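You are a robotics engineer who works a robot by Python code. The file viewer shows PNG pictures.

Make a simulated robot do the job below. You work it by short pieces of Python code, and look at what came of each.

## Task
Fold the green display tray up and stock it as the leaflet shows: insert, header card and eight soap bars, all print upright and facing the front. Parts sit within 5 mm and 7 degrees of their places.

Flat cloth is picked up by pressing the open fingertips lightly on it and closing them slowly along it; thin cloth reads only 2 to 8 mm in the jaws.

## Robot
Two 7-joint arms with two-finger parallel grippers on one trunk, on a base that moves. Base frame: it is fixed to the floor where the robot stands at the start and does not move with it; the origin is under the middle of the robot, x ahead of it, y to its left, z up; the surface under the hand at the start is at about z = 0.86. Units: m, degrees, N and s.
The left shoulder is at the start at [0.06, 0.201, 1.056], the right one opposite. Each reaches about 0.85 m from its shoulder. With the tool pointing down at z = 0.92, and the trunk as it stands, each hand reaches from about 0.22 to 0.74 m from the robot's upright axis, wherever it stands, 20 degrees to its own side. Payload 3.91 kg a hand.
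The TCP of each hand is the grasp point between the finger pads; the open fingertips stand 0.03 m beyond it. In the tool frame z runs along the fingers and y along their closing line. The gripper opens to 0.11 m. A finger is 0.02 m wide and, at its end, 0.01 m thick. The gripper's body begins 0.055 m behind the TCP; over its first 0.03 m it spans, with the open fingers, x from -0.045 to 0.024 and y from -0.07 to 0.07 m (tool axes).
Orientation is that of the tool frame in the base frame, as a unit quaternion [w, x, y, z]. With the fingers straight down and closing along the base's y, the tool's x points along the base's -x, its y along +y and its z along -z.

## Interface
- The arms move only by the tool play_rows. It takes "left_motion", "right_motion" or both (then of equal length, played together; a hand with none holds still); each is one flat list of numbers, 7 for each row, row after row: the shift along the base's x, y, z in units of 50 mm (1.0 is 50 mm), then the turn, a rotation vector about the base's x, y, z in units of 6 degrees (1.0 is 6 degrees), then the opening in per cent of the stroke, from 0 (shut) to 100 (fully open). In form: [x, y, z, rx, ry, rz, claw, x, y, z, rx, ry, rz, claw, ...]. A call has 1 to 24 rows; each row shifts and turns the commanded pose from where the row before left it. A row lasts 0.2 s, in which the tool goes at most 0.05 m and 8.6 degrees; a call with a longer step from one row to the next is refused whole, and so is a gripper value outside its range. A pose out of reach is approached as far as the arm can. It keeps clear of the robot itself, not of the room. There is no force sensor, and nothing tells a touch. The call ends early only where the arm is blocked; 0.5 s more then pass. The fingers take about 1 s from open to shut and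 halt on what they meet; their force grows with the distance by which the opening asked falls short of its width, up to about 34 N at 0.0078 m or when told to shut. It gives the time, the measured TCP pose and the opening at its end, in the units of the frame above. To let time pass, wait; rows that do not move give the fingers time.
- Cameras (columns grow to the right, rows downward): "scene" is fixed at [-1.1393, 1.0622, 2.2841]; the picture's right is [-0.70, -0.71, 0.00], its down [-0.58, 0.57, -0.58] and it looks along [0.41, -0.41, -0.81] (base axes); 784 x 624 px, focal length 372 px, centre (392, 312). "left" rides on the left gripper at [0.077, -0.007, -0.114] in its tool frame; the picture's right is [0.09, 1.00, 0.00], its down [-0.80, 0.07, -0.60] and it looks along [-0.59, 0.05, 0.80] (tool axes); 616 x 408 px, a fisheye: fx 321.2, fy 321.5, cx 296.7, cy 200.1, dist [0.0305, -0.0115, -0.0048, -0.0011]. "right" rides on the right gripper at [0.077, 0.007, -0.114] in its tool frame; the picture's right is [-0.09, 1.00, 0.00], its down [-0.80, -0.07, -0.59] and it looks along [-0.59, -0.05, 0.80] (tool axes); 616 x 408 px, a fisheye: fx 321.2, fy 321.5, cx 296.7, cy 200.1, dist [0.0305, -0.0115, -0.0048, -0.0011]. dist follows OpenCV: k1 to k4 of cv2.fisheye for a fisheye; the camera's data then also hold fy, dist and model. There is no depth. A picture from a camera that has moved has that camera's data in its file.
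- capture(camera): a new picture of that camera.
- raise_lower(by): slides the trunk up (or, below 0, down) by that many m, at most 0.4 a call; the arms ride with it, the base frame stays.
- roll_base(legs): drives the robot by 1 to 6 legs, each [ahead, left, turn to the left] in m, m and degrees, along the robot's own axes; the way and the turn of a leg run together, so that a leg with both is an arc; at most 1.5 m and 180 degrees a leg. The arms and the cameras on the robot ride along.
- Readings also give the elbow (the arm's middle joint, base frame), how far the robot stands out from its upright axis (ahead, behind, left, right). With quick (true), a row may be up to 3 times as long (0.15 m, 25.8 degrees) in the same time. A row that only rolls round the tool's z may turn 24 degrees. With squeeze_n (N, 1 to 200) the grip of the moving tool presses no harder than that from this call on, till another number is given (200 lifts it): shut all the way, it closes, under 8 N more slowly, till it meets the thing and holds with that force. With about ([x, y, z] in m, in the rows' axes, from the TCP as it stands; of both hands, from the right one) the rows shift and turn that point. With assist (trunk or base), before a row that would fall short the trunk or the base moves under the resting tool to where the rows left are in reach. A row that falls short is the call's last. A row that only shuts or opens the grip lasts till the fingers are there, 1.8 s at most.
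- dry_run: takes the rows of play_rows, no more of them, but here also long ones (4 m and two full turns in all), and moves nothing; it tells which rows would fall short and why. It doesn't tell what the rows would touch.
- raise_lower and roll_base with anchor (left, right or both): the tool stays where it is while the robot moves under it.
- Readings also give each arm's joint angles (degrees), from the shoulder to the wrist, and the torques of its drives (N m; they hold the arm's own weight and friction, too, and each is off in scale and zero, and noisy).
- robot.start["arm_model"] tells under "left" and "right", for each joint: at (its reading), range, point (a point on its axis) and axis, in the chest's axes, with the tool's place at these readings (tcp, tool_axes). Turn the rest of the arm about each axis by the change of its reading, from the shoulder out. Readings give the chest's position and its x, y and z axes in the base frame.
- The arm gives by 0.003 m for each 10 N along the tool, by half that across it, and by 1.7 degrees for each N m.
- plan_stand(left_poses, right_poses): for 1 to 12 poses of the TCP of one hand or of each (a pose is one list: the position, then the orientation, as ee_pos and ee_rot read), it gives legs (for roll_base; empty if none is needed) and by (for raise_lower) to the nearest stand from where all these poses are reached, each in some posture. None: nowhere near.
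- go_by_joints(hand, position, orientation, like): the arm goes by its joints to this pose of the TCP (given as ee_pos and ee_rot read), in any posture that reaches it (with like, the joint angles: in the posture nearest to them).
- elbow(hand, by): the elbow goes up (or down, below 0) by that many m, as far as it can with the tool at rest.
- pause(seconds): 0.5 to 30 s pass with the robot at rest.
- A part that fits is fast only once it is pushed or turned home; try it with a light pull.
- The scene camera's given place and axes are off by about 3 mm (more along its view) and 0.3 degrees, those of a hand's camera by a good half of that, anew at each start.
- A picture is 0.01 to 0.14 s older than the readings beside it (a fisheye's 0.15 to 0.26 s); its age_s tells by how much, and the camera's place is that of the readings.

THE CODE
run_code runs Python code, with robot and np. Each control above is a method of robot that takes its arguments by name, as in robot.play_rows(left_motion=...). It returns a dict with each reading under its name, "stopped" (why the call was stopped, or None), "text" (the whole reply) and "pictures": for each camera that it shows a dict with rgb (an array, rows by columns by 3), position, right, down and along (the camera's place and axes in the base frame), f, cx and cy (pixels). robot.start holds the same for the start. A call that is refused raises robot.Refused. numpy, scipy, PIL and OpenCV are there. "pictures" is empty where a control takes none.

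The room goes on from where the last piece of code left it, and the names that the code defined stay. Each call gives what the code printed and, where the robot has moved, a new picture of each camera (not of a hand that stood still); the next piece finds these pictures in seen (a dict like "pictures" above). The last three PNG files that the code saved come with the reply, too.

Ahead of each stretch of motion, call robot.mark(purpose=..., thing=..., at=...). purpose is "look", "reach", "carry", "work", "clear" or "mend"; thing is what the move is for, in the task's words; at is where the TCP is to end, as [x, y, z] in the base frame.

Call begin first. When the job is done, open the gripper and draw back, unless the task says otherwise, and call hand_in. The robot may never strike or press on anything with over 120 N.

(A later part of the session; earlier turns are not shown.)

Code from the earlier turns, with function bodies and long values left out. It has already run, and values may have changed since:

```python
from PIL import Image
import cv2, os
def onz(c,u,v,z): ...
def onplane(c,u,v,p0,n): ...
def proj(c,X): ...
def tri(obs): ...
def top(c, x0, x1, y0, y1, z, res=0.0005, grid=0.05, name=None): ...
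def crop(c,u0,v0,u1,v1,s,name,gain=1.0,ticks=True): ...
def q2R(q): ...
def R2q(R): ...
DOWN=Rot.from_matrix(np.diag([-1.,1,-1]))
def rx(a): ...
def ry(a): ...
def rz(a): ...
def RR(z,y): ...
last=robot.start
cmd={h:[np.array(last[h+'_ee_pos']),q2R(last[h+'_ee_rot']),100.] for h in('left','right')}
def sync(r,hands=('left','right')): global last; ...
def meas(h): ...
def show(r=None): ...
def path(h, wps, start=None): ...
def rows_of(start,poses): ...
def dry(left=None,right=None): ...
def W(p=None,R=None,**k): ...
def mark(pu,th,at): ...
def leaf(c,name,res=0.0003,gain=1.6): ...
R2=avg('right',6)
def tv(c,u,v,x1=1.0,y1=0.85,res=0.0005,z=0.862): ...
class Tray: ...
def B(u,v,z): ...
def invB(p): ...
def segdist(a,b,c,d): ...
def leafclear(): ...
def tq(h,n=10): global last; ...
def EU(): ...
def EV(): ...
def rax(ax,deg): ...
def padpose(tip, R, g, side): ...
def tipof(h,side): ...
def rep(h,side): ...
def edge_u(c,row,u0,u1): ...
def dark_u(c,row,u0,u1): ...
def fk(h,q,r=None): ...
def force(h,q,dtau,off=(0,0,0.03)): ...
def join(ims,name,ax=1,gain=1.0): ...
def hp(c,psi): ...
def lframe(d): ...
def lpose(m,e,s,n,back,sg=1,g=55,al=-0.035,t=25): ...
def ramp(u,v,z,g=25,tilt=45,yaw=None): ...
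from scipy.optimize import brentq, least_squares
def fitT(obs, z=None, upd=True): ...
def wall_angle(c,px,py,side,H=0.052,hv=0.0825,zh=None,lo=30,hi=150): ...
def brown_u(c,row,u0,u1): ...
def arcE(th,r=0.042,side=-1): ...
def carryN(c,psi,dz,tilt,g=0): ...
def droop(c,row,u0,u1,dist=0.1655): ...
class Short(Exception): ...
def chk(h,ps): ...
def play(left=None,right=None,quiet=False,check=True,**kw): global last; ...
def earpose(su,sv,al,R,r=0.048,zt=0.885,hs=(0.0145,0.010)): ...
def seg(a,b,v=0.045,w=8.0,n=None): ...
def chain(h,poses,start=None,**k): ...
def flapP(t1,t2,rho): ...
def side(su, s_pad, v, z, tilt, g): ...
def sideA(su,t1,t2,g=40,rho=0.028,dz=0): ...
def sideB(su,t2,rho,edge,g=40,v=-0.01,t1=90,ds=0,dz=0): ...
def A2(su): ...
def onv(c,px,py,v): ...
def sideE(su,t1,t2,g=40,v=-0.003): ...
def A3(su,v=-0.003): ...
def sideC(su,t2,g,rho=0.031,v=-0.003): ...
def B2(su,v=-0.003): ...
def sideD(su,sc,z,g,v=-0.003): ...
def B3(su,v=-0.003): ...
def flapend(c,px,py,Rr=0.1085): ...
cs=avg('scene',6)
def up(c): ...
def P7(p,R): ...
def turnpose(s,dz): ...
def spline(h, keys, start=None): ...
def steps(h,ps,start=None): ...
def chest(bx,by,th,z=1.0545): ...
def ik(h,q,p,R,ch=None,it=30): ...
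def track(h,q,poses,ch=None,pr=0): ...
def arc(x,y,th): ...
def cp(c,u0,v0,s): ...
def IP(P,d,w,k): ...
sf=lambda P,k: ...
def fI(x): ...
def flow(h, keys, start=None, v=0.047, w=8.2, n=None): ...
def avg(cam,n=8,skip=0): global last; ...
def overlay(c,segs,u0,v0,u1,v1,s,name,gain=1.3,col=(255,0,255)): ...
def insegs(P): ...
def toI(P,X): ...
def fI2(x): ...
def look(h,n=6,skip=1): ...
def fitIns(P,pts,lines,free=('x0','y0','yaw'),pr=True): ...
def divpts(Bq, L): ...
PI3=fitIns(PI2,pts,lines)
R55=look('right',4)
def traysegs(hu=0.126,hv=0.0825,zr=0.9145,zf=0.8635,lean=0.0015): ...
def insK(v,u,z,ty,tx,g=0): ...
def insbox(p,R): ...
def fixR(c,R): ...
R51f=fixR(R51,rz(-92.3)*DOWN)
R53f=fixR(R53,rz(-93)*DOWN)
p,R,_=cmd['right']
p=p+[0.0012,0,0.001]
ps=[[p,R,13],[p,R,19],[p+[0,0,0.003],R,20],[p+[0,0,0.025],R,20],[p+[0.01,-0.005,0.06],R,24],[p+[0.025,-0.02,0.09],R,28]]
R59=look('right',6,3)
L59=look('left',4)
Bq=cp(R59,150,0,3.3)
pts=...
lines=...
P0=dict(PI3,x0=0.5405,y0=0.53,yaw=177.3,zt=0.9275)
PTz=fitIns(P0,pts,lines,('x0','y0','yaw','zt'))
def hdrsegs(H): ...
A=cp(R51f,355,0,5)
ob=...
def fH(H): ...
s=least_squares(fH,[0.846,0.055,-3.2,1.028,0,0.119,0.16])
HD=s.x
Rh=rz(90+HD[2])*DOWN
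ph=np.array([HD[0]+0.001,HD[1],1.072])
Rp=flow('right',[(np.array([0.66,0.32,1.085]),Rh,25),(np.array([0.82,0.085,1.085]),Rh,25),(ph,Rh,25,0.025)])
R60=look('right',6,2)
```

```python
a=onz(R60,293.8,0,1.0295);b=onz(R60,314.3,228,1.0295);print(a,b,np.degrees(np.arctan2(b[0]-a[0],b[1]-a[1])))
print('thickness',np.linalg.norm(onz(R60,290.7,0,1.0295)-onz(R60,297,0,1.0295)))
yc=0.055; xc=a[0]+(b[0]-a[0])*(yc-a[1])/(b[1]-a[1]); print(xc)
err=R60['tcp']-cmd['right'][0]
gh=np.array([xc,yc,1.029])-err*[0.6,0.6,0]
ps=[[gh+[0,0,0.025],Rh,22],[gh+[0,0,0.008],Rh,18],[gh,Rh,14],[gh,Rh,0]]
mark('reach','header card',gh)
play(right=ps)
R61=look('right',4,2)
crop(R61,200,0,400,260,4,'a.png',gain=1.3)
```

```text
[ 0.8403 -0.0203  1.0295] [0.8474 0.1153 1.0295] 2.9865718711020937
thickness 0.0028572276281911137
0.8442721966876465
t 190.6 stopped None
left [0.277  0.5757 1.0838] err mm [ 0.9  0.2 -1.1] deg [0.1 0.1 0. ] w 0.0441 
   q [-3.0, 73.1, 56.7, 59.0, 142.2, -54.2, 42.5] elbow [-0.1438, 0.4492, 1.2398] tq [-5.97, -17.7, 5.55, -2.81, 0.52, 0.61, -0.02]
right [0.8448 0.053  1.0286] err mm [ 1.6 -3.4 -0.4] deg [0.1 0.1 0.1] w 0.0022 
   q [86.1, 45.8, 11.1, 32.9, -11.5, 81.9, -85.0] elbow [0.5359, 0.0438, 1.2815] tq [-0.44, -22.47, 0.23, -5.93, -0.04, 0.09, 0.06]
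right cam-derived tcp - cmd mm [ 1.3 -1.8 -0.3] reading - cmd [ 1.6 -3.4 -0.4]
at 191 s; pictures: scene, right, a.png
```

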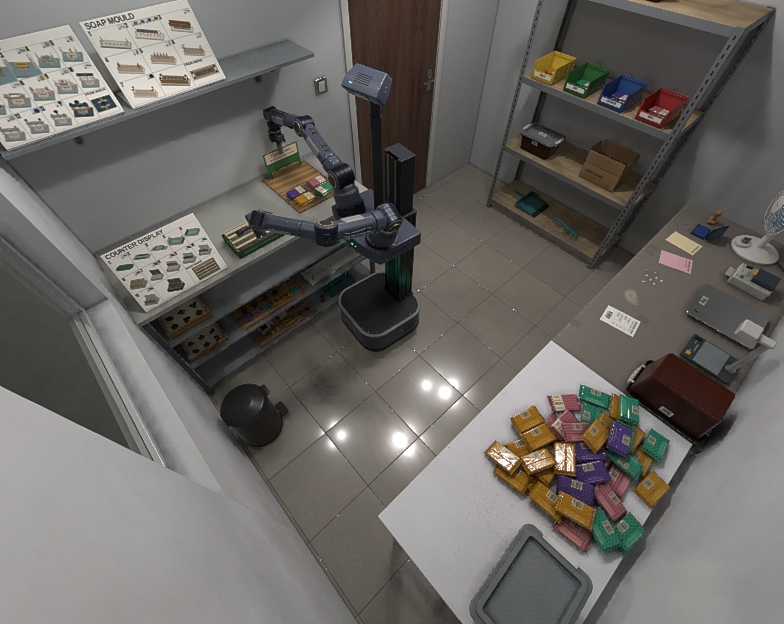

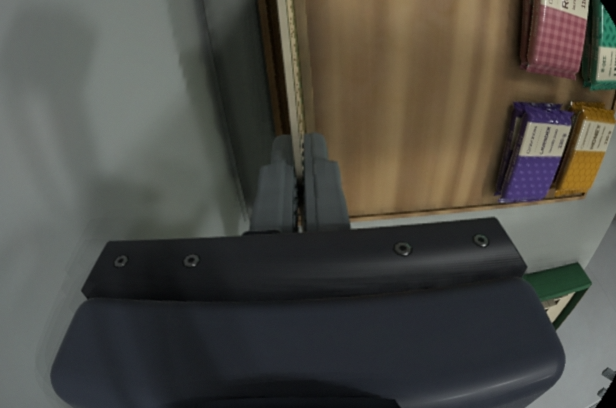

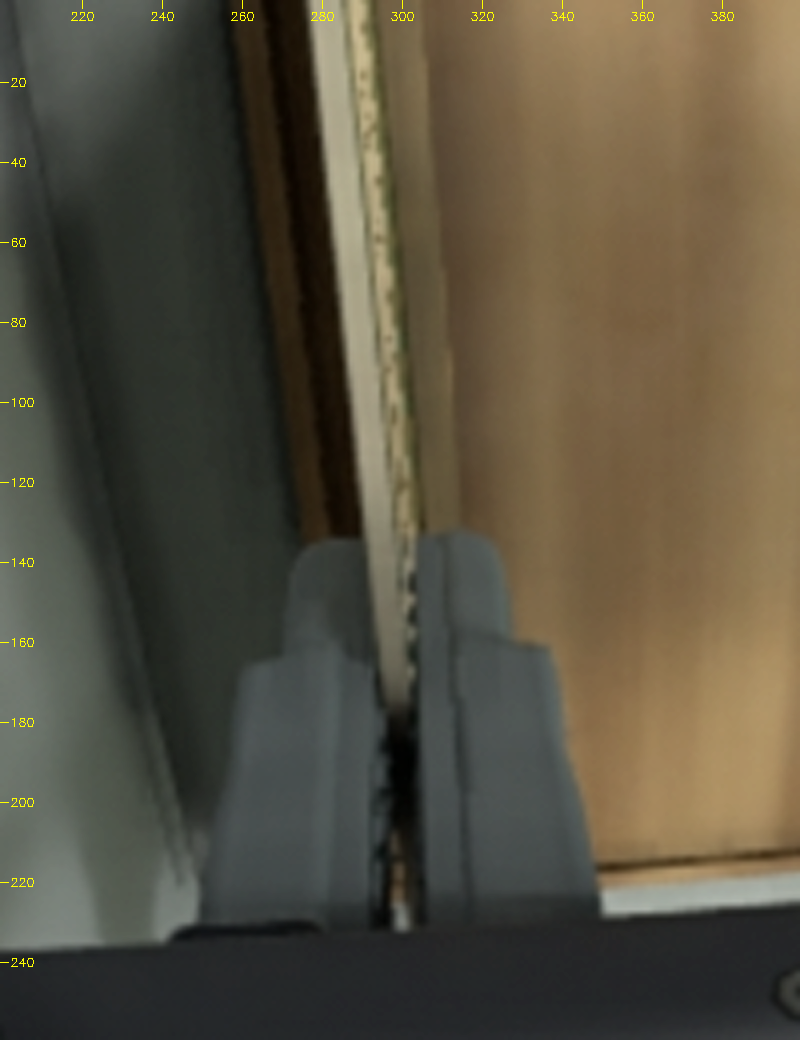

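```python
PT=dict(PTz,zt=0.927)
SL=IP(PT,0.01055,0,0); yawS=PT['yaw']-180; print(SL)
def hdrK(dv,du,z,tx,dyaw=0,g=0,lean=0):
    # right bottom corner of the card: dv behind the slot's middle, du left of its final place, z above the insert's top
    Rt=rz(yawS+dyaw)*ry(lean)*rx(tx)
    K=SL+rz(yawS).apply([dv,-0.119+du,z])
    return [K+Rt.apply([0,0.119,0.160]),Rt*rz(90)*DOWN,g]
p0=cmd['right'][0].copy()
hov=hdrK(0.003,0.006,0.007,3)
Rp=[[p0+[0,0,0.012],Rh,0],[p0+[0,0,0.032],Rh,0],[p0+[-0.002,0,0.05],Rh,0]]
Rp+=flow('right',[(p0+[-0.05,0.04,0.075],Rh,0),(np.array([0.62,0.36,1.125]),Rh,0),(hov[0]+[0.004,-0.015,0.018],hov[1],0),(hov[0],hov[1],0,0.015)],start=Rp[-1],v=0.043)
print(steps('right',Rp),len(Rp),hov[0])
Lp=[[cmd['left'][0],cmd['left'][1],40]]*8+[[cmd['left'][0],cmd['left'][1],70]]
mark('carry','header card',hdrK(0,0,-0.05,0)[0])
play(right=Rp+[Rp[-1]],left=Lp)
R62=look('right',8,2);L62=look('left',6)
crop(R62,240,0,360,150,7,'a.png',gain=1.4)
crop(L62,280,0,500,220,5,'b.png',gain=1.4)
```

```text
[0.5286 0.5287 0.927 ]
(np.float64(0.042), np.float64(0.81)) 18 [0.5315 0.526  1.1   ]
t 194.7 stopped None
left [0.2768 0.5753 1.0839] err mm [ 0.7 -0.2 -1. ] deg [0.1 0.1 0. ] w 0.0768 
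   q [-3.1, 73.0, 56.6, 59.3, 142.1, -54.1, 42.8] elbow [-0.1395, 0.4493, 1.2394] tq [-5.53, -17.6, 5.49, -2.59, 0.52, 0.59, -0.05]
right [0.5323 0.5255 1.0975] err mm [ 0.8 -0.5 -2.5] deg [-0.2  0.2 -0.3] w 0.0019 
   q [30.3, 37.3, 21.2, 60.8, -31.8, 77.3, -14.4] elbow [0.4416, 0.2163, 1.3584] tq [-4.29, -18.59, 3.02, -4.91, 0.11, -0.01, -0.01]
right cam-derived tcp - cmd mm [-1.4 -0.1 -0.3] reading - cmd [ 0.8 -0.5 -2.5]
left cam-derived tcp - cmd mm [ 1.2  0.3 -0. ] reading - cmd [ 0.7 -0.2 -1. ]
at 195 s; pictures: scene, right, left, a.png, b.png
```

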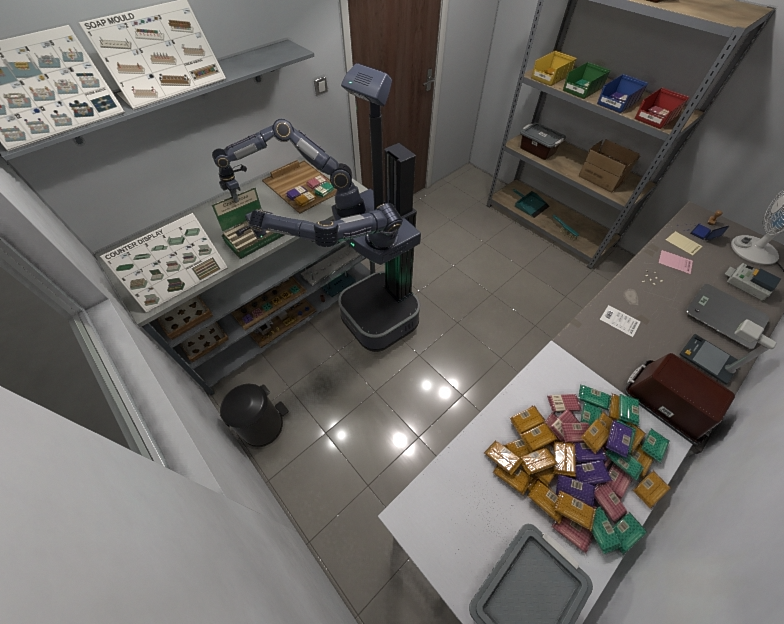

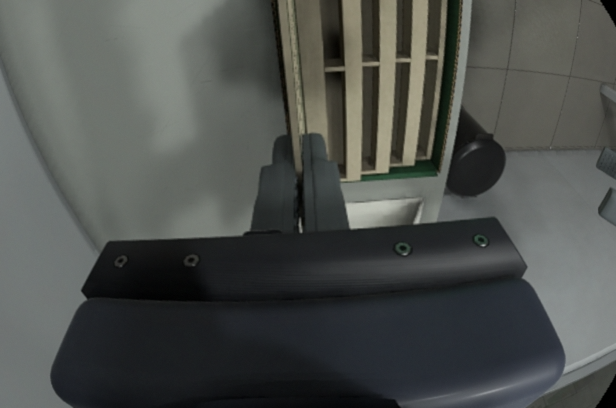

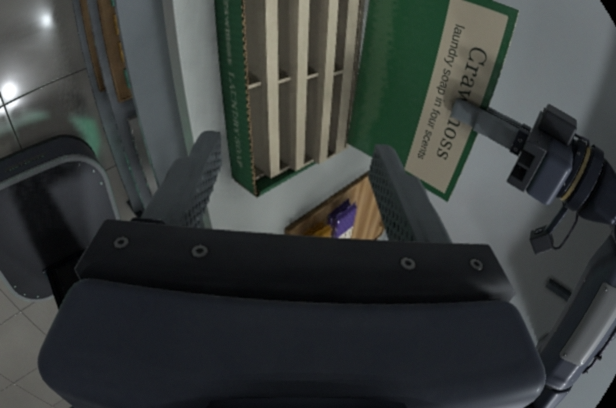

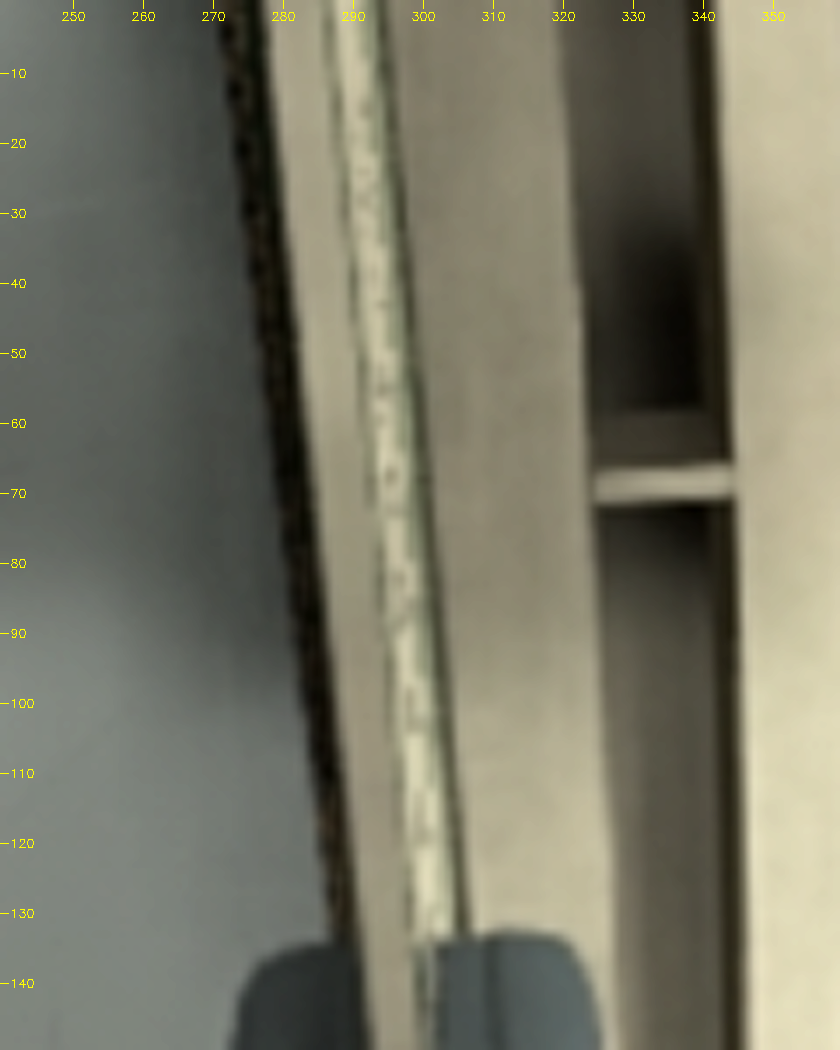

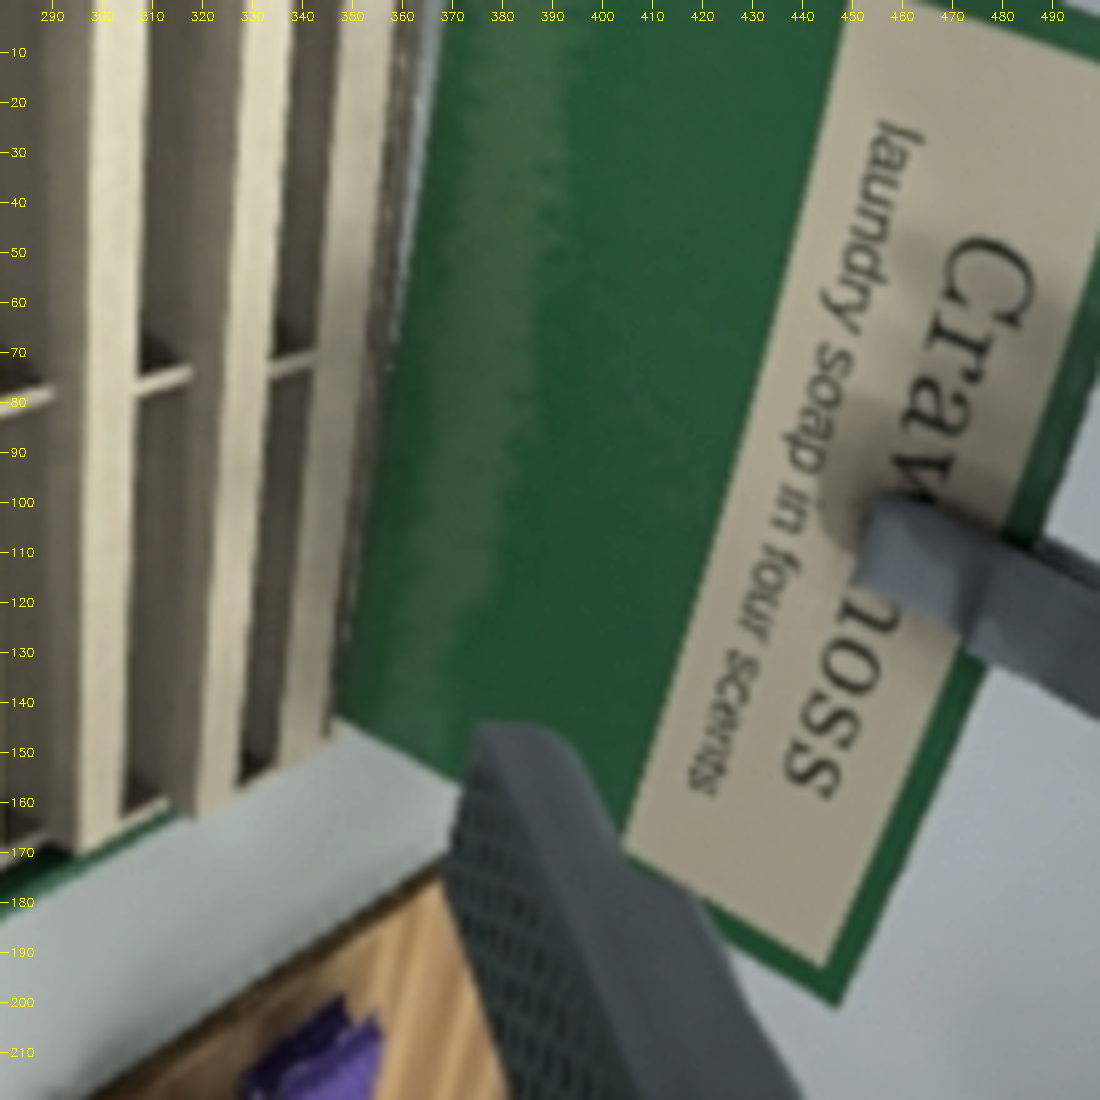

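```python
from scipy.ndimage import map_coordinates
def prof(c,P,w0,w1,d0,d1,k=0,dz=0,step=0.00025):
    ds=np.arange(d0,d1,step); ws=np.linspace(w0,w1,40); out=[]
    for d in ds:
        uv=proj(c,np.array([IP(P,d,w,k)+[0,0,dz] for w in ws]))
        out.append([map_coordinates(c['rgb'][...,j].astype(float),[uv[:,1],uv[:,0]],order=1).mean() for j in range(3)])
    return ds,np.array(out)
def edges(ds,I,th=4):
    g=np.gradient(np.convolve(I.mean(1),np.ones(3)/3,'same'));o=[]
    for i in range(3,len(g)-3):
        if abs(g[i])>th/4 and abs(g[i])>=max(abs(g[i-2:i+3])):
            wv=np.clip(g[i-3:i+4]*np.sign(g[i]),0,None); o.append((round(float((ds[i-3:i+4]*wv).sum()/wv.sum()*1000),2),int(g[i]*4)))
    return o
Bq=cp(R62,240,0,7)
PH=fitIns(PT,divpts(Bq,[(593,469),(596,504),(735,463),(736,497)]),[(Bq(556,0),lambda P:P['s1'],0),(Bq(620,1040),lambda P:P['s1'],0),(Bq(718,0),lambda P:sf(P,0),0),(Bq(750,1040),lambda P:sf(P,0),0)])
for w0,w1 in((0.05,0.07),(0.01,0.04),(-0.04,-0.01)):
    print('R62',w0,edges(*prof(R62,PH,w0,w1,-0.01,0.07)))
    print('R59',w0,edges(*prof(R59,PT,w0,w1,-0.01,0.07)))
ds,I=prof(R62,PH,0.03,0.07,0.0,0.02,step=0.0005); print(np.c_[ds*1000,np.round(I)])
```

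```text
{'x0': np.float64(0.5388), 'y0': np.float64(0.5273), 'yaw': np.float64(177.3982)} [-0.1  0.6 -0.3 -0.2  0.1  0.2  0.1 -0.5 -0.8 -0.7  0.7  0.6]
R62 0.05 [(-7.0, -12), (-3.99, -6), (-1.52, 35), (4.87, -11), (6.65, 21), (11.2, -19), (13.14, 13), (32.54, -9), (47.99, -8), (51.27, 27), (63.12, -4), (67.01, -23)]
R59 0.05 [(-4.78, -31), (-3.21, 9), (-1.98, -21), (-0.03, 64), (8.01, -55), (12.55, 56), (32.73, -38), (39.23, -12), (51.29, 54), (67.0, -43)]
R62 0.01 [(-6.99, -16), (-2.02, 47), (4.46, -13), (6.29, 20), (10.96, -27), (12.99, 20), (32.79, -31), (51.25, 46), (67.02, -39)]
R59 0.01 [(-4.73, -22), (-1.99, -14), (-0.01, 55), (8.04, -50), (12.71, 46), (32.74, -36), (38.99, -11), (51.43, 50), (66.99, -45)]
R62 -0.04 [(-6.99, -22), (-2.52, 38), (3.6, -5), (5.55, 21), (10.49, -28), (12.79, 27), (32.52, -21), (47.78, -11), (51.47, 53), (66.82, -43)]
R59 -0.04 [(-4.72, -12), (0.02, 18), (8.2, -30), (12.74, 27), (26.5, 6), (32.77, -32), (34.76, 4), (39.02, -8), (51.46, 52), (54.49, -21), (56.88, 5), (66.8, -12)]
[[  0.  103.   99.   85. ]
 [  0.5 104.  100.   85. ]
 [  1.  104.  100.   84. ]
 [  1.5 104.  100.   84. ]
 [  2.  104.  100.   84. ]
 [  2.5 104.  100.   84. ]
 [  3.  101.   98.   82. ]
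 [  3.5 101.   98.   82. ]
 [  4.  100.   97.   82. ]
 [  4.5  96.   94.   78. ]
 [  5.   90.   88.   72. ]
 [  5.5  85.   83.   68. ]
 [  6.   88.   86.   70. ]
 [  6.5  99.   96.   80. ]
 [  7.  109.  106.   89. ]
 [  7.5 115.  112.   94. ]
 [  8.  117.  113.   95. ]
 [  8.5 115.  111.   93. ]
 [  9.  110.  108.   90. ]
 [  9.5 102.  101.   83. ]
 [ 10.   94.   94.   76. ]
 [ 10.5  84.   85.   69. ]
 [ 11.   73.   74.   59. ]
 [ 11.5  61.   62.   48. ]
 [ 12.   53.   54.   41. ]
 [ 12.5  54.   53.   42. ]
 [ 13.   63.   61.   50. ]
 [ 13.5  71.   69.   58. ]
 [ 14.   75.   72.   61. ]
 [ 14.5  75.   72.   61. ]
 [ 15.   75.   72.   61. ]
 [ 15.5  75.   72.   61. ]
 [ 16.   75.   72.   61. ]
 [ 16.5  76.   73.   61. ]
 [ 17.   76.   73.   61. ]
 [ 17.5  77.   74.   62. ]
 [ 18.   77.   74.   62. ]
 [ 18.5  77.   74.   62. ]
 [ 19.   77.   74.   62. ]
 [ 19.5  78.   74.   62. ]]
at 195 s; pictures: none, as the robot has not moved
```

```python
Rf=dict(R62); Rf['rgb']=avg('right',24)['rgb']
R61x=dict(R62); R61x['rgb']=R61['rgb']
W_,H_=900,300; img=np.full((3*H_,W_,3),255,np.uint8)
for j,(c,w0,w1) in enumerate(((R61x,0.02,0.07),(Rf,0.02,0.07),(Rf,-0.045,-0.005))):
    ds,I=prof(c,PH,w0,w1,-0.005,0.02,step=0.0001)
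    X=((ds+0.005)/0.025*W_).astype(int)
    for k,col in enumerate(((255,0,0),(0,160,0),(0,0,255))):
        cv2.polylines(img,[np.c_[X,(j+1)*H_-I[:,k]*1.8].astype(np.int32)],False,col,1)
    cv2.polylines(img,[np.c_[X,(j+0.75)*H_-(I[:,1]-I[:,0])*10].astype(np.int32)],False,(0,0,0),2)
for d in range(-4,20,2):
    x=int((d+5)/25*W_); cv2.line(img,(x,0),(x,3*H_),(200,200,200),1); cv2.putText(img,str(d),(x,14),0,0.5,(0,0,0))
Image.fromarray(img).save('a.png')
print('cam d',toI(PH,np.array(R62['position'])),'tool z in insert frame',rz(-PH['yaw']).apply(R62['R'].apply([0,0,1])))
```

```text
cam d [0.014  0.0837 1.2098] tool z in insert frame [ 0.0024 -0.0495 -0.9988]
at 195 s; pictures: a.png
```

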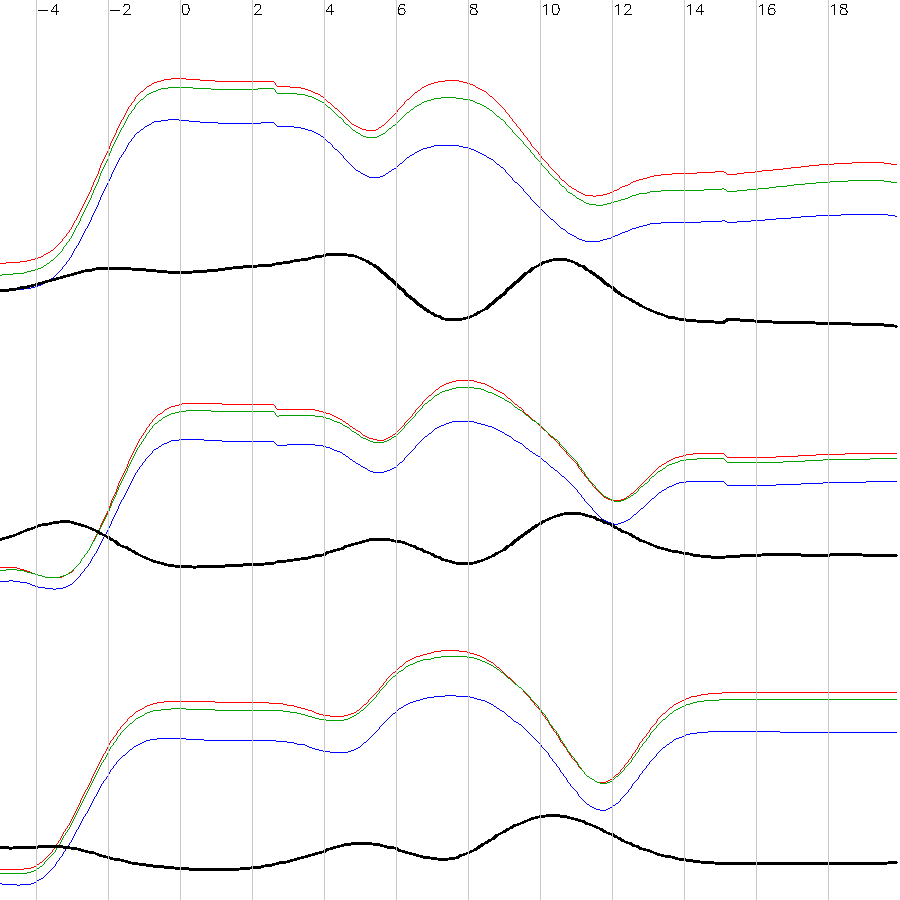

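```python
ps=[hdrK(0.003,0.006,0.003,3,0.3),hdrK(0.003,0.006,-0.001,3,0.3),hdrK(0.003,0.006,-0.005,3,0.3),hdrK(0.003,0.006,-0.005,3,0.3)]
play(right=ps)
R63=look('right',12,2);L63=look('left',8)
def cardplot(c,P):
    W_,H_=900,300; img=np.full((2*H_,W_,3),255,np.uint8)
    for j,(w0,w1) in enumerate(((0.03,0.07),(-0.04,-0.005))):
        ds,I=prof(c,P,w0,w1,-0.005,0.02,step=0.0001); X=((ds+0.005)/0.025*W_).astype(int)
        for k,col in enumerate(((255,0,0),(0,160,0),(0,0,255))): cv2.polylines(img,[np.c_[X,(j+1)*H_-I[:,k]*1.8].astype(np.int32)],False,col,1)
        cv2.polylines(img,[np.c_[X,(j+0.75)*H_-(I[:,1]-I[:,0])*10].astype(np.int32)],False,(0,0,0),2)
        print(edges(*prof(c,P,w0,w1,-0.01,0.07)))
    for d in range(-4,20,2):
        x=int((d+5)/25*W_); cv2.line(img,(x,0),(x,2*H_),(200,200,200),1); cv2.putText(img,str(d),(x,14),0,0.5,(0,0,0))
    return img
Image.fromarray(cardplot(R63,PH)).save('a.png')
join([crop(L62,320,0,380,170,6,'t.png',gain=1.7),crop(L63,320,0,380,170,6,'t.png',gain=1.7),crop(R63,260,0,340,150,6,'t.png',gain=1.5)],'b.png')
```

```text
t 195.8 stopped None
left [0.2768 0.5755 1.0837] err mm [ 0.7  0.  -1.2] deg [0. 0. 0.] w 0.0768 
   q [-3.1, 73.0, 56.6, 59.2, 142.1, -54.1, 42.7] elbow [-0.1395, 0.4493, 1.2394] tq [-5.91, -17.87, 5.56, -2.79, 0.5, 0.61, -0.03]
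right [0.5317 0.5246 1.0879] err mm [ 0.8 -1.5 -0.1] deg [-0.2  0.1 -0.1] w 0.0019 
   q [30.8, 37.7, 21.1, 62.2, -31.9, 75.7, -14.6] elbow [0.4429, 0.2174, 1.3593] tq [-4.84, -18.77, 2.92, -5.45, 0.04, 0.1, 0.04]
right cam-derived tcp - cmd mm [ 0.4 -1.3 -0.4] reading - cmd [ 0.8 -1.5 -0.1]
left cam-derived tcp - cmd mm [ 1.3  0.4 -0. ] reading - cmd [ 0.7  0.  -1.2]
[(-8.22, -18), (-5.11, -4), (-2.55, 45), (3.5, -13), (5.26, 23), (9.66, -27), (11.61, 19), (31.47, -24), (46.01, -8), (49.96, 48), (65.52, -37)]
[(-8.04, -22), (-2.97, 40), (2.96, -6), (4.83, 20), (9.49, -28), (11.8, 18), (31.27, -16), (35.25, -4), (46.01, -10), (50.0, 50), (65.51, -42)]
at 196 s; pictures: scene, right, a.png, t.png, b.png
```

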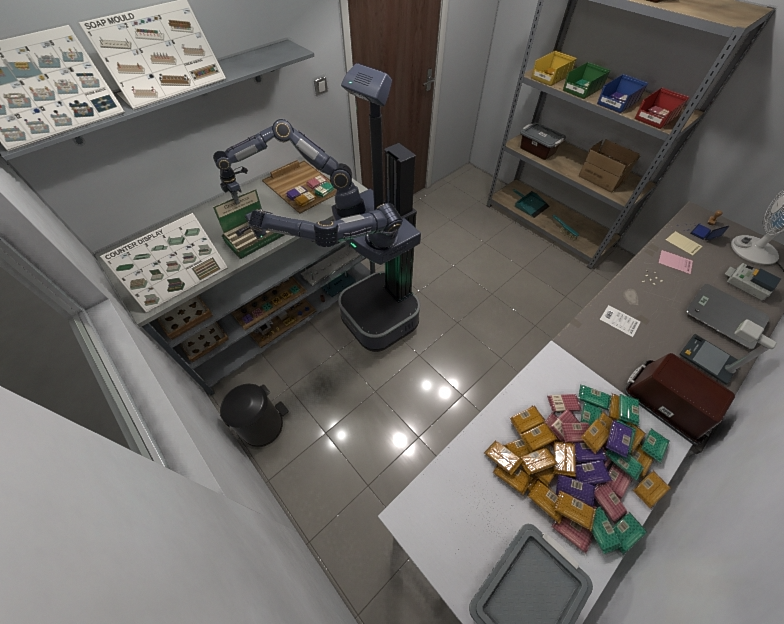

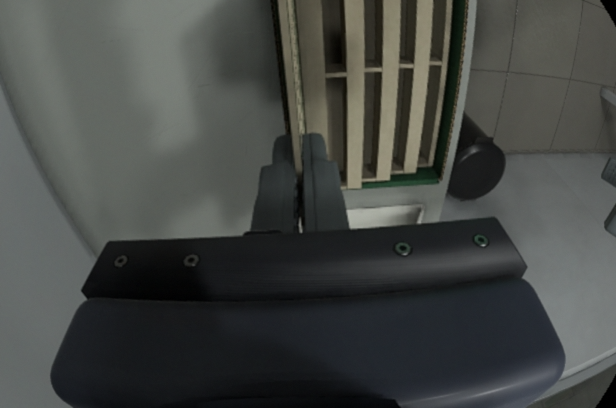

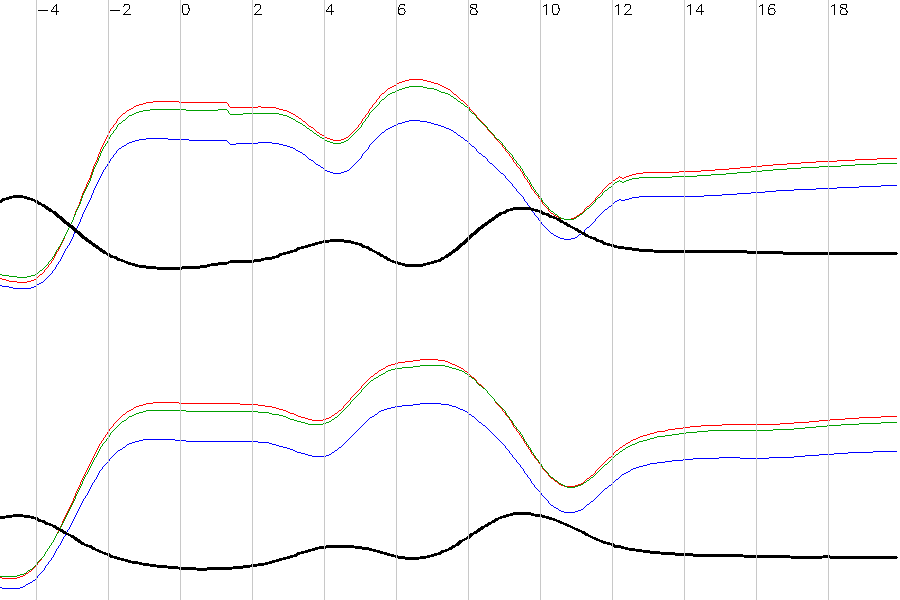

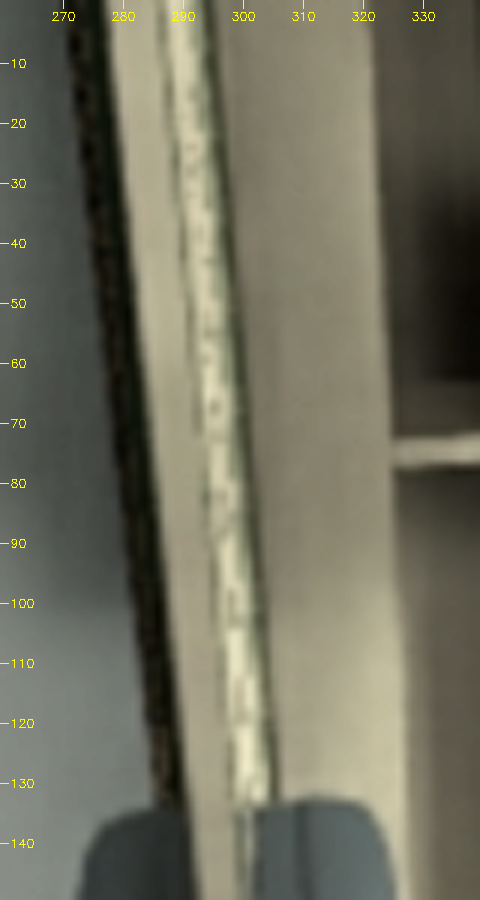

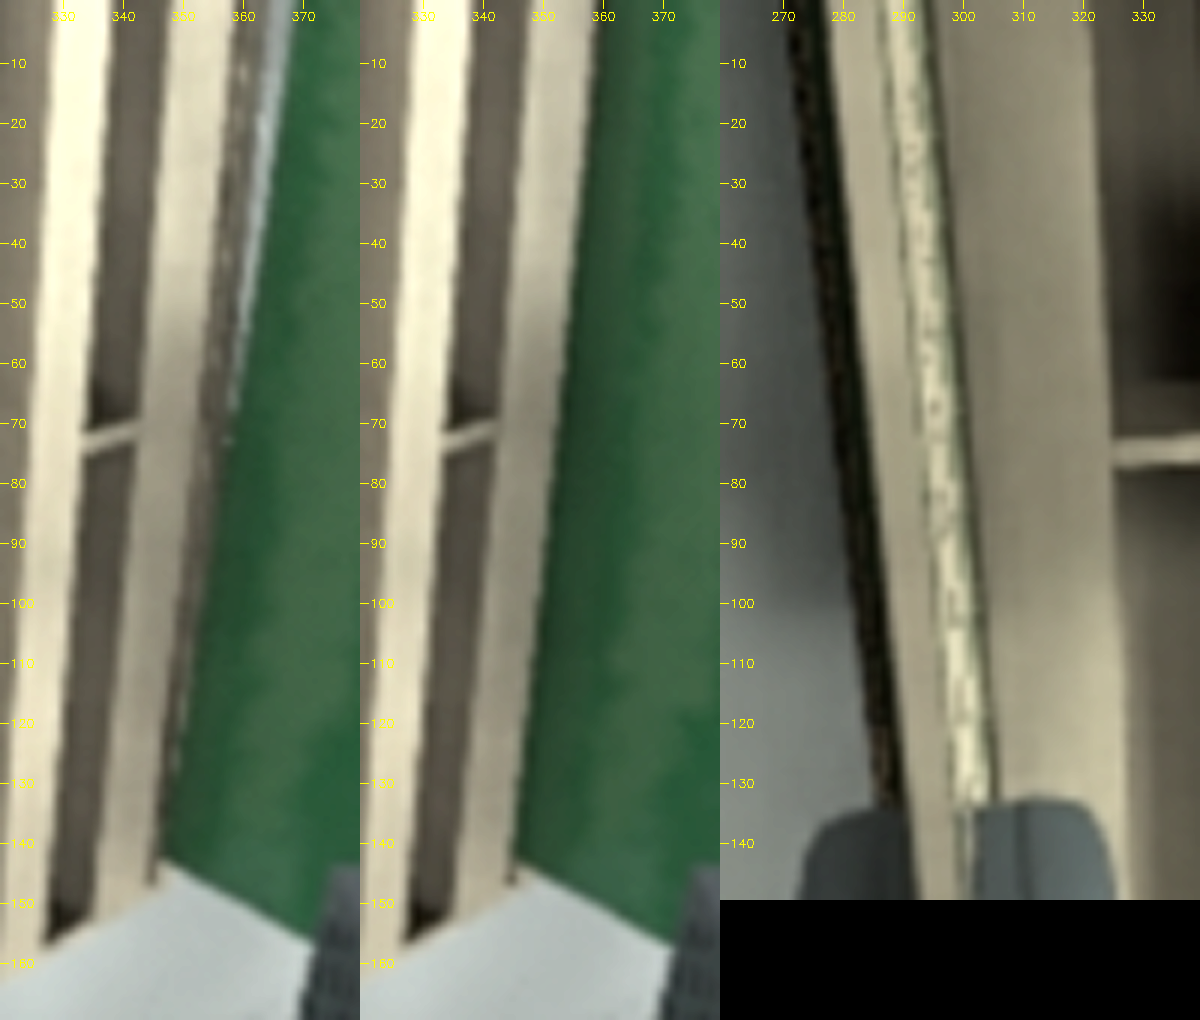

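```python
ps=[hdrK(0.003,0.0035,-0.0055,3,0.3),hdrK(0.003,0.0012,-0.006,2.7,0.3),hdrK(0.003,0.0012,-0.008,1.5,0.3),hdrK(0.003,0.0012,-0.012,0.3,0.3),hdrK(0.003,0.0012,-0.02,0,0.3),hdrK(0.0028,0.0012,-0.031,0,0.3),hdrK(0.0026,0.0012,-0.041,0,0.3),hdrK(0.0025,0.0012,-0.047,0,0.3)]
play(right=ps)
R64=look('right',4,2);L64=look('left',6)
crop(L64,280,0,500,220,5,'b.png',gain=1.4)
print('slot depth',[onplane(R55,u,v,IP(PI3,0,PI3['dv'],0),rz(PI3['yaw']).apply([0,1,0]))[2]-0.9322 for u,v in((247,112),(270,110),(320,98),(342,98))])
```

```text
t 197.9 stopped None
left [0.2766 0.5753 1.0838] err mm [ 0.5 -0.2 -1.1] deg [0.1 0.1 0. ] w 0.0768 
   q [-3.1, 73.0, 56.6, 59.2, 142.1, -54.1, 42.7] elbow [-0.1395, 0.4493, 1.2394] tq [-6.42, -17.33, 5.61, -2.92, 0.55, 0.53, -0.05]
right [0.5301 0.5291 1.0408] err mm [-0.5 -0.7  0.8] deg [ 0.   0.3 -0. ] w 0.0019 
   q [30.3, 42.7, 19.0, 61.7, -33.2, 73.7, -13.8] elbow [0.4467, 0.2393, 1.3354] tq [-4.32, -16.95, 2.68, -4.81, 0.02, -0.04, 0.03]
right cam-derived tcp - cmd mm [ 0.4 -0.7  0.8] reading - cmd [-0.5 -0.7  0.8]
left cam-derived tcp - cmd mm [ 1.   0.3 -0. ] reading - cmd [ 0.5 -0.2 -1.1]
slot depth [np.float64(-0.03056921578445737), np.float64(-0.029962818999360263), np.float64(-0.04249716504995127), np.float64(-0.040094985581193066)]
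at 198 s; pictures: scene, right, b.png
```

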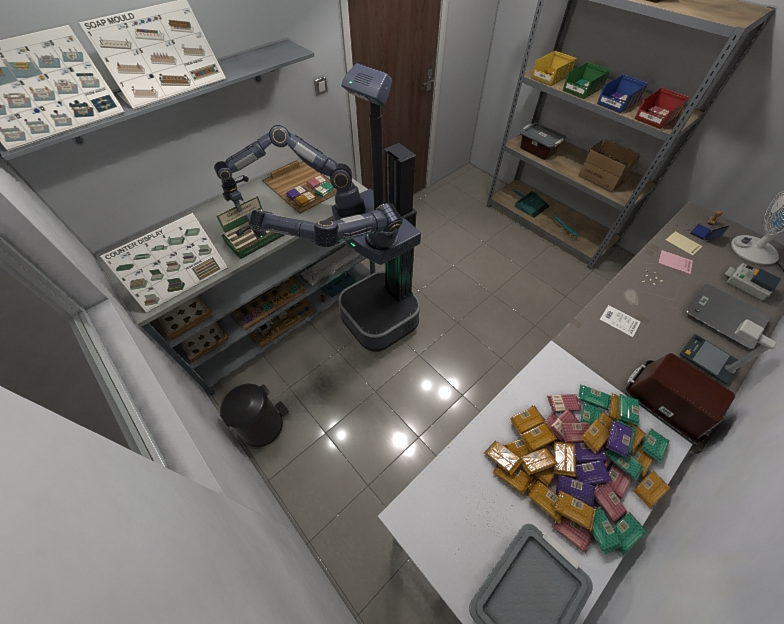

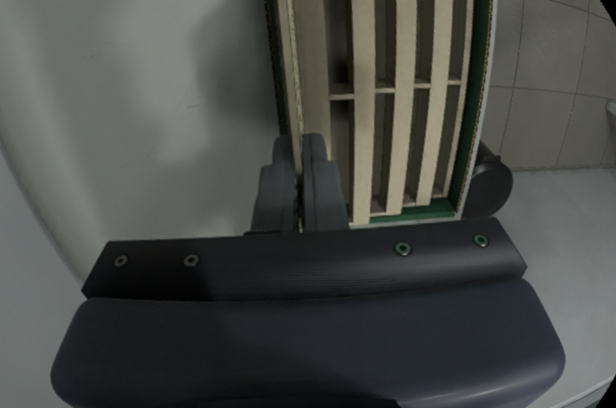

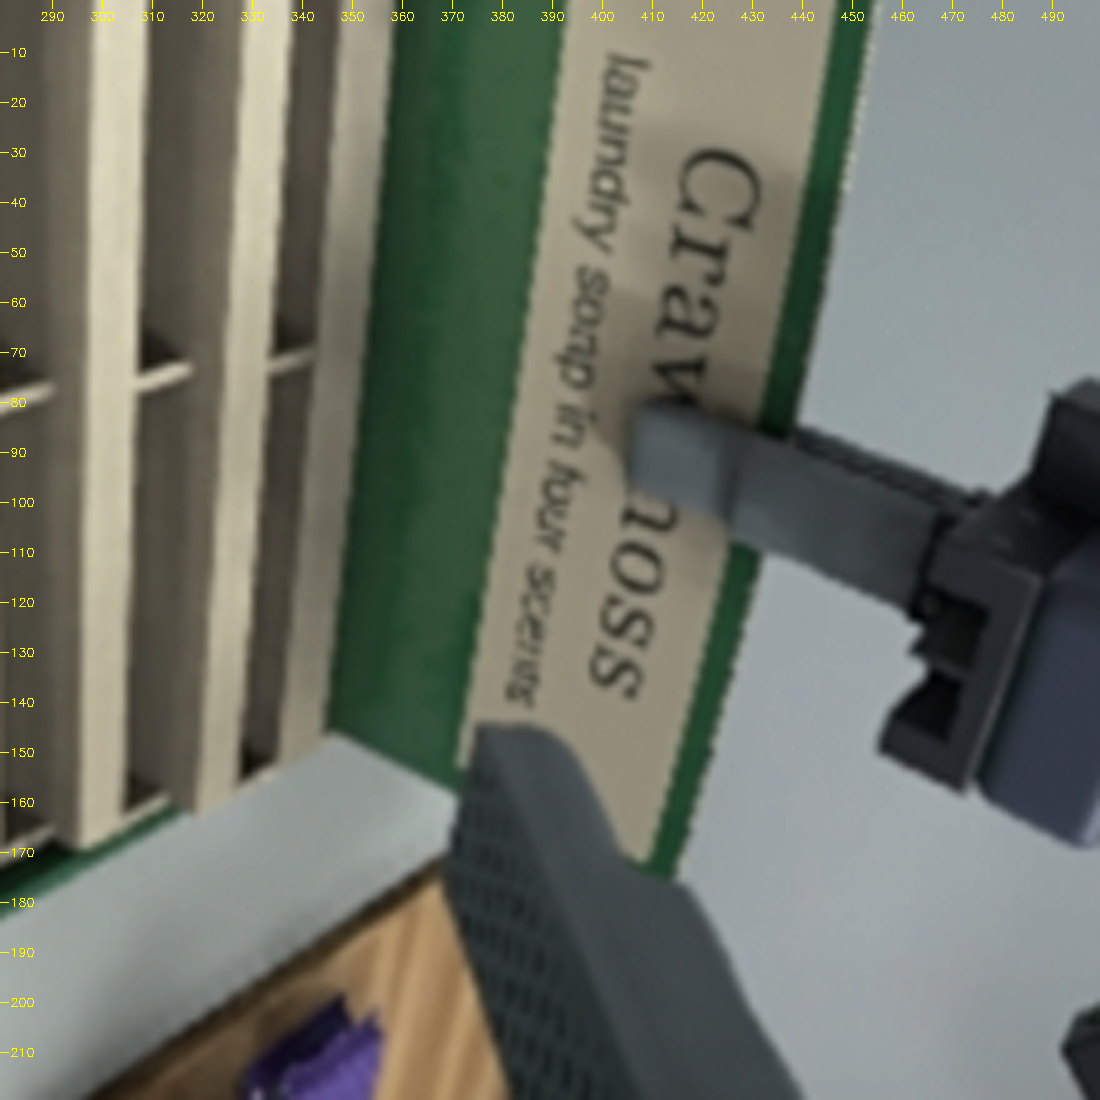

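```python
play(right=[hdrK(0.0025,0.0012,-0.050,0,0.3)]*2)
R65=look('right',2,2)
```

```text
t 198.3 stopped None
left [0.2773 0.5749 1.0857] err mm [ 1.2 -0.6  0.8] deg [0.1 0.1 0. ] w 0.0768 
   q [-3.1, 73.1, 56.6, 59.1, 142.1, -54.1, 42.7] elbow [-0.1395, 0.4493, 1.2394] tq [-6.13, -17.08, 5.48, -3.02, 0.51, 0.6, -0.07]
right [0.5304 0.5291 1.0407] err mm [-0.2 -0.7  3.7] deg [ 0.   0.3 -0. ] w 0.0019 
   q [30.3, 42.9, 19.0, 61.4, -33.2, 73.8, -14.0] elbow [0.4473, 0.2364, 1.3358] tq [-3.65, -13.85, 1.55, -3.53, -0.09, -0.17, 0.02]
right cam-derived tcp - cmd mm [ 0.7 -0.6  3.8] reading - cmd [-0.2 -0.7  3.7]
at 198 s; pictures: scene
```

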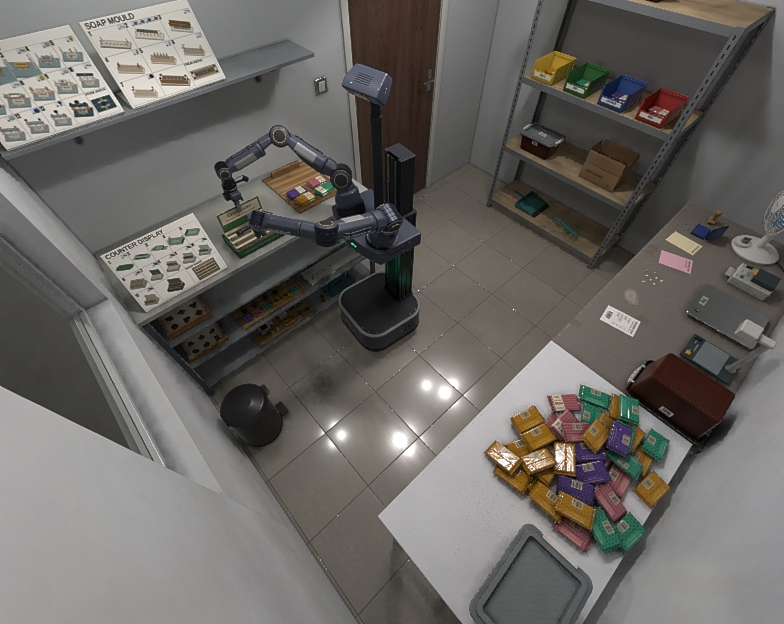

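```python
BB=(-0.02,0.22,18); chB=chest(*BB,1.1395)
PSV=75; H=np.array([0.44,0.31,1.05])
RBH=rz(PSV)*ry(-45)          # bar frame at the hand-over: x = top of print, y = along the bar, z = print normal
RRh=RBH*rz(-90)*DOWN
RLh=RBH*ry(90)*rz(90)*DOWN
print(np.round(RRh.as_matrix(),2),np.round(RLh.as_matrix(),2))
pRh=H+RBH.apply([0,-0.028,0.024]); pLh=H+RBH.apply([0.045,0.004,0]); pLpre=H+RBH.apply([0.10,0.004,0])
def toA(p,R):
    bx,by,h=last['robot x, y, heading']; d=rz(h-BB[2]); return np.array([bx,by,0])+d.apply(p-np.array([BB[0],BB[1],0])),d*R
pA,RA=toA(pLpre,RLh); print('left wait',pA)
Lp=flow('left',[(pA,RA,40)]); qL=track('left',last['left_joint angles'],Lp); dry(left=Lp)
st=[pLpre,RLh,40]; Rpl=rz(87.4)*DOWN
ps=flow('left',[(pLh,RLh,40)],start=st); q=track('left',qL,ps,chB)
for tgt in ([0.50,0.59,0.99],[0.39,0.47,0.94]):
    ps2=flow('left',[(np.array(tgt)+[-0.02,0,0.08],Rpl,0),(np.array(tgt),Rpl,0)],start=ps[-1]); track('left',q,ps2,chB)
pR,RR_=toA(np.array([0.595,0.0,1.10]),rz(-38)*DOWN); print('right wait',pR)
Rp=flow('right',[(cmd['right'][0]+[0,0,0.05],cmd['right'][1],30),(pR,RR_,60)]); qR=track('right',last['right_joint angles'],Rp)
for yw in(-92,88):
    ps=flow('right',[(np.array([0.595,0,0.91]),rz(yw)*DOWN,70)],start=[np.array([0.595,0,1.1]),rz(-38)*DOWN,60]); q=track('right',qR,ps,chB)
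    ps2=flow('right',[(pRh,RRh,0)],start=ps[-1]); track('right',q,ps2,chB); print(len(ps2))
```

```text
[[-0.97  0.18  0.18]
 [ 0.26  0.68  0.68]
 [-0.    0.71 -0.71]] [[ 0.97 -0.18 -0.18]
 [-0.26 -0.68 -0.68]
 [ 0.    0.71 -0.71]]
left wait [0.088  0.5373 1.1207]
left end [ 18  66  69  67 150 -87  11] min [  2  66  60  62 144 -87  11] max [ 18  72  69  67 150 -60  35] err 0.0 maxstep 7.0
every row is in reach
left end [ 18  69  67  75 148 -78  13] min [ 18  67  67  72 148 -82  12] max [ 18  69  68  75 149 -78  13] err 0.0 maxstep 4.0
left end [ 24  69  63  64 104 -88 -77] min [  19   62   63   58  104 -104  -77] max [ 24  69  68  71 146 -86   4] err 0.0 maxstep 9.0
left end [ 29  68  63 100 100 -79 -46] min [ 20  59  63  78 100 -91 -46] max [ 30  68  72 102 146 -79   7] err 0.0 maxstep 6.0
right wait [0.4903 0.4953 1.1   ]
right end [ 22  31   9  72 -25  74  49] min [ 22  31   9  57 -33  74 -15] max [ 28  41  20  72 -25  80  49] err 0.0002 maxstep 8.0
right end [ 20  47  -4  80 -21  47 101] min [ 20  32  -4  75 -25  47  56] max [ 22  47   8  80 -21  70 101] err 0.0 maxstep 8.0
right end [ 33  32  46 115 -19  17  49] min [ 20  29  -2  87 -23  17  49] max [ 33  43  46 115 -19  42  97] err 0.0 maxstep 6.0
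11
right end [ 39  50  27  80 -49  56 -63] min [ 23  31  11  74 -49  56 -63] max [ 39  50  27  80 -26  72  42] err 0.0 maxstep 7.0
right end [ 25  28  34 115   6  16  27] min [ 25  28  28  81 -45  16 -57] max [ 39  49  36 115   6  59  27] err 0.0 maxstep 7.0
14
at 198 s; pictures: scene
```

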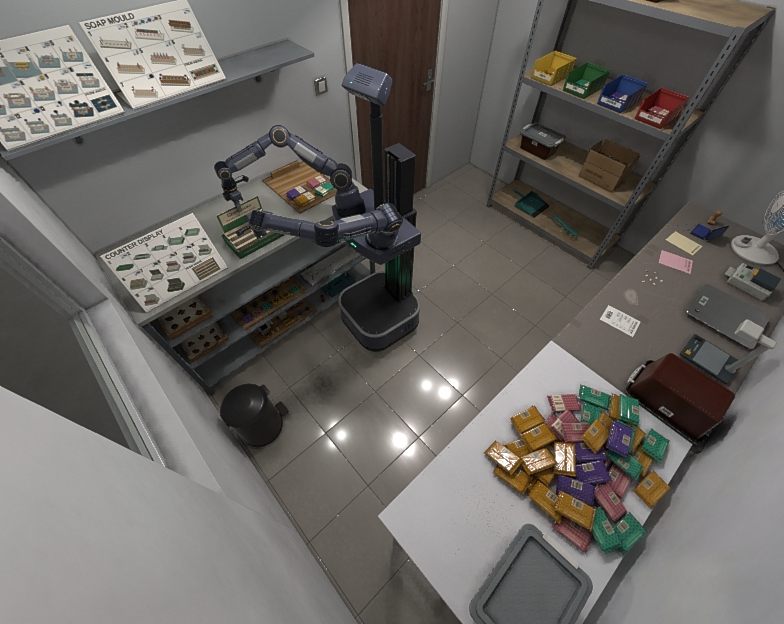

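```python
def setH(psv,tilt,Hp):
    global H,RBH,RRh,RLh,pRh,pLh,pLpre
    H=np.array(Hp,float);RBH=rz(psv)*ry(-tilt);RRh=RBH*rz(-90)*DOWN;RLh=RBH*ry(90)*rz(90)*DOWN
    pRh=H+RBH.apply([0,-0.028,0.024]); pLh=H+RBH.apply([0.045,0.004,0]); pLpre=H+RBH.apply([0.10,0.004,0])
for BB,zc,psv,tilt,Hp in [((-0.06,0.26,8),1.1395,80,42,[0.45,0.30,1.05]),((-0.06,0.26,8),1.06,80,42,[0.45,0.30,1.05]),((-0.05,0.25,10),1.1395,80,40,[0.46,0.28,1.06])]:
    print('---',BB,zc,psv,tilt); chB=chest(*BB,zc); setH(psv,tilt,Hp)
    q=ik('left',qL,pLh,RLh,chB,100)[0]; print('L',np.round(q),'elbow',np.round(fk('left',q,chB)[0][3],2))
    for tgt in ([0.50,0.59,0.99],[0.39,0.47,0.94]):
        ps2=flow('left',[(np.array(tgt)+[-0.02,0,0.08],Rpl,0),(np.array(tgt),Rpl,0)],start=[pLh,RLh,0]); q2=track('left',q,ps2,chB); print(np.round(fk('left',q2,chB)[0][3],2))
    ps=flow('right',[(np.array([0.595,0,0.91]),rz(-92)*DOWN,70)],start=[np.array([0.595,0,1.1]),rz(-38)*DOWN,60]); q=track('right',qR,ps,chB)
    ps2=flow('right',[(pRh,RRh,0)],start=ps[-1]); track('right',q,ps2,chB); print(len(ps2))
```

```text
--- (-0.06, 0.26, 8) 1.1395 80 42
L [ 25.  67.  67.  76. 149. -70.  19.] elbow [0.23 0.67 1.22]
left end [ 31  66  63  66 105 -87 -72] min [  26   58   63   60  105 -102  -72] max [ 31  66  68  73 147 -78  10] err 0.0 maxstep 9.0
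[0.21 0.7  1.21]
left end [ 33  65  62 100 101 -77 -42] min [ 27  56  62  79 101 -88 -42] max [ 34  65  71 102 147 -74  13] err 0.0 maxstep 6.0
[0.2  0.71 1.22]
right end [ 15  60   0  57 -23  60  96] min [ 14  48   0  51 -28  60  51] max [ 15  60  10  57 -23  80  96] err 0.0 maxstep 8.0
right end [ 25  44  46  96 -20  36  37] min [ 15  41   3  65 -24  35  37] max [ 25  56  46  96 -20  55  92] err 0.0 maxstep 6.0
12
--- (-0.06, 0.26, 8) 1.06 80 42
L [ 21.  61.  71.  71. 153. -77.  22.] elbow [0.22 0.66 1.18]
left end [ 28  61  67  62 108 -95 -74] min [  22   54   67   51  108 -111  -75] max [ 28  61  72  67 151 -85  14] err 0.0 maxstep 9.0
[0.2  0.69 1.17]
left end [ 33  60  71  98 108 -86 -43] min [ 23  52  71  73 108 -97 -43] max [ 33  60  79  98 152 -81  17] err 0.0 maxstep 6.0
[0.19 0.71 1.17]
right end [ 13  53   2  56 -23  68  96] min [ 10  47   2  40 -28  68  49] max [ 13  53  11  56 -23  93  96] err 0.0 maxstep 8.0
right end [ 21  36  45  90 -11  46  36] min [ 13  33   5  63 -23  45  36] max [ 21  49  45  91 -11  64  93] err 0.0 maxstep 6.0
12
--- (-0.05, 0.25, 10) 1.1395 80 40
L [ 21.  69.  68.  74. 150. -71.  19.] elbow [0.24 0.66 1.22]
left end [ 30  67  63  66 105 -87 -73] min [  23   59   63   57  105 -104  -73] max [ 30  68  69  70 148 -79  10] err 0.0 maxstep 9.0
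[0.21 0.69 1.21]
left end [ 33  66  62 101 100 -78 -42] min [ 24  57  62  77 100 -89 -42] max [ 34  67  72 103 148 -74  13] err 0.0 maxstep 6.0
[0.19 0.7  1.21]
right end [ 16  57  -1  63 -22  56  98] min [ 15  44  -1  57 -27  56  53] max [ 16  57  10  63 -22  77  98] err 0.0 maxstep 8.0
right end [ 27  40  45  96 -17  38  36] min [ 16  38   2  70 -23  37  36] max [ 27  52  45  97 -17  52  93] err 0.0 maxstep 6.0
11
at 198 s; pictures: none, as the robot has not moved
```

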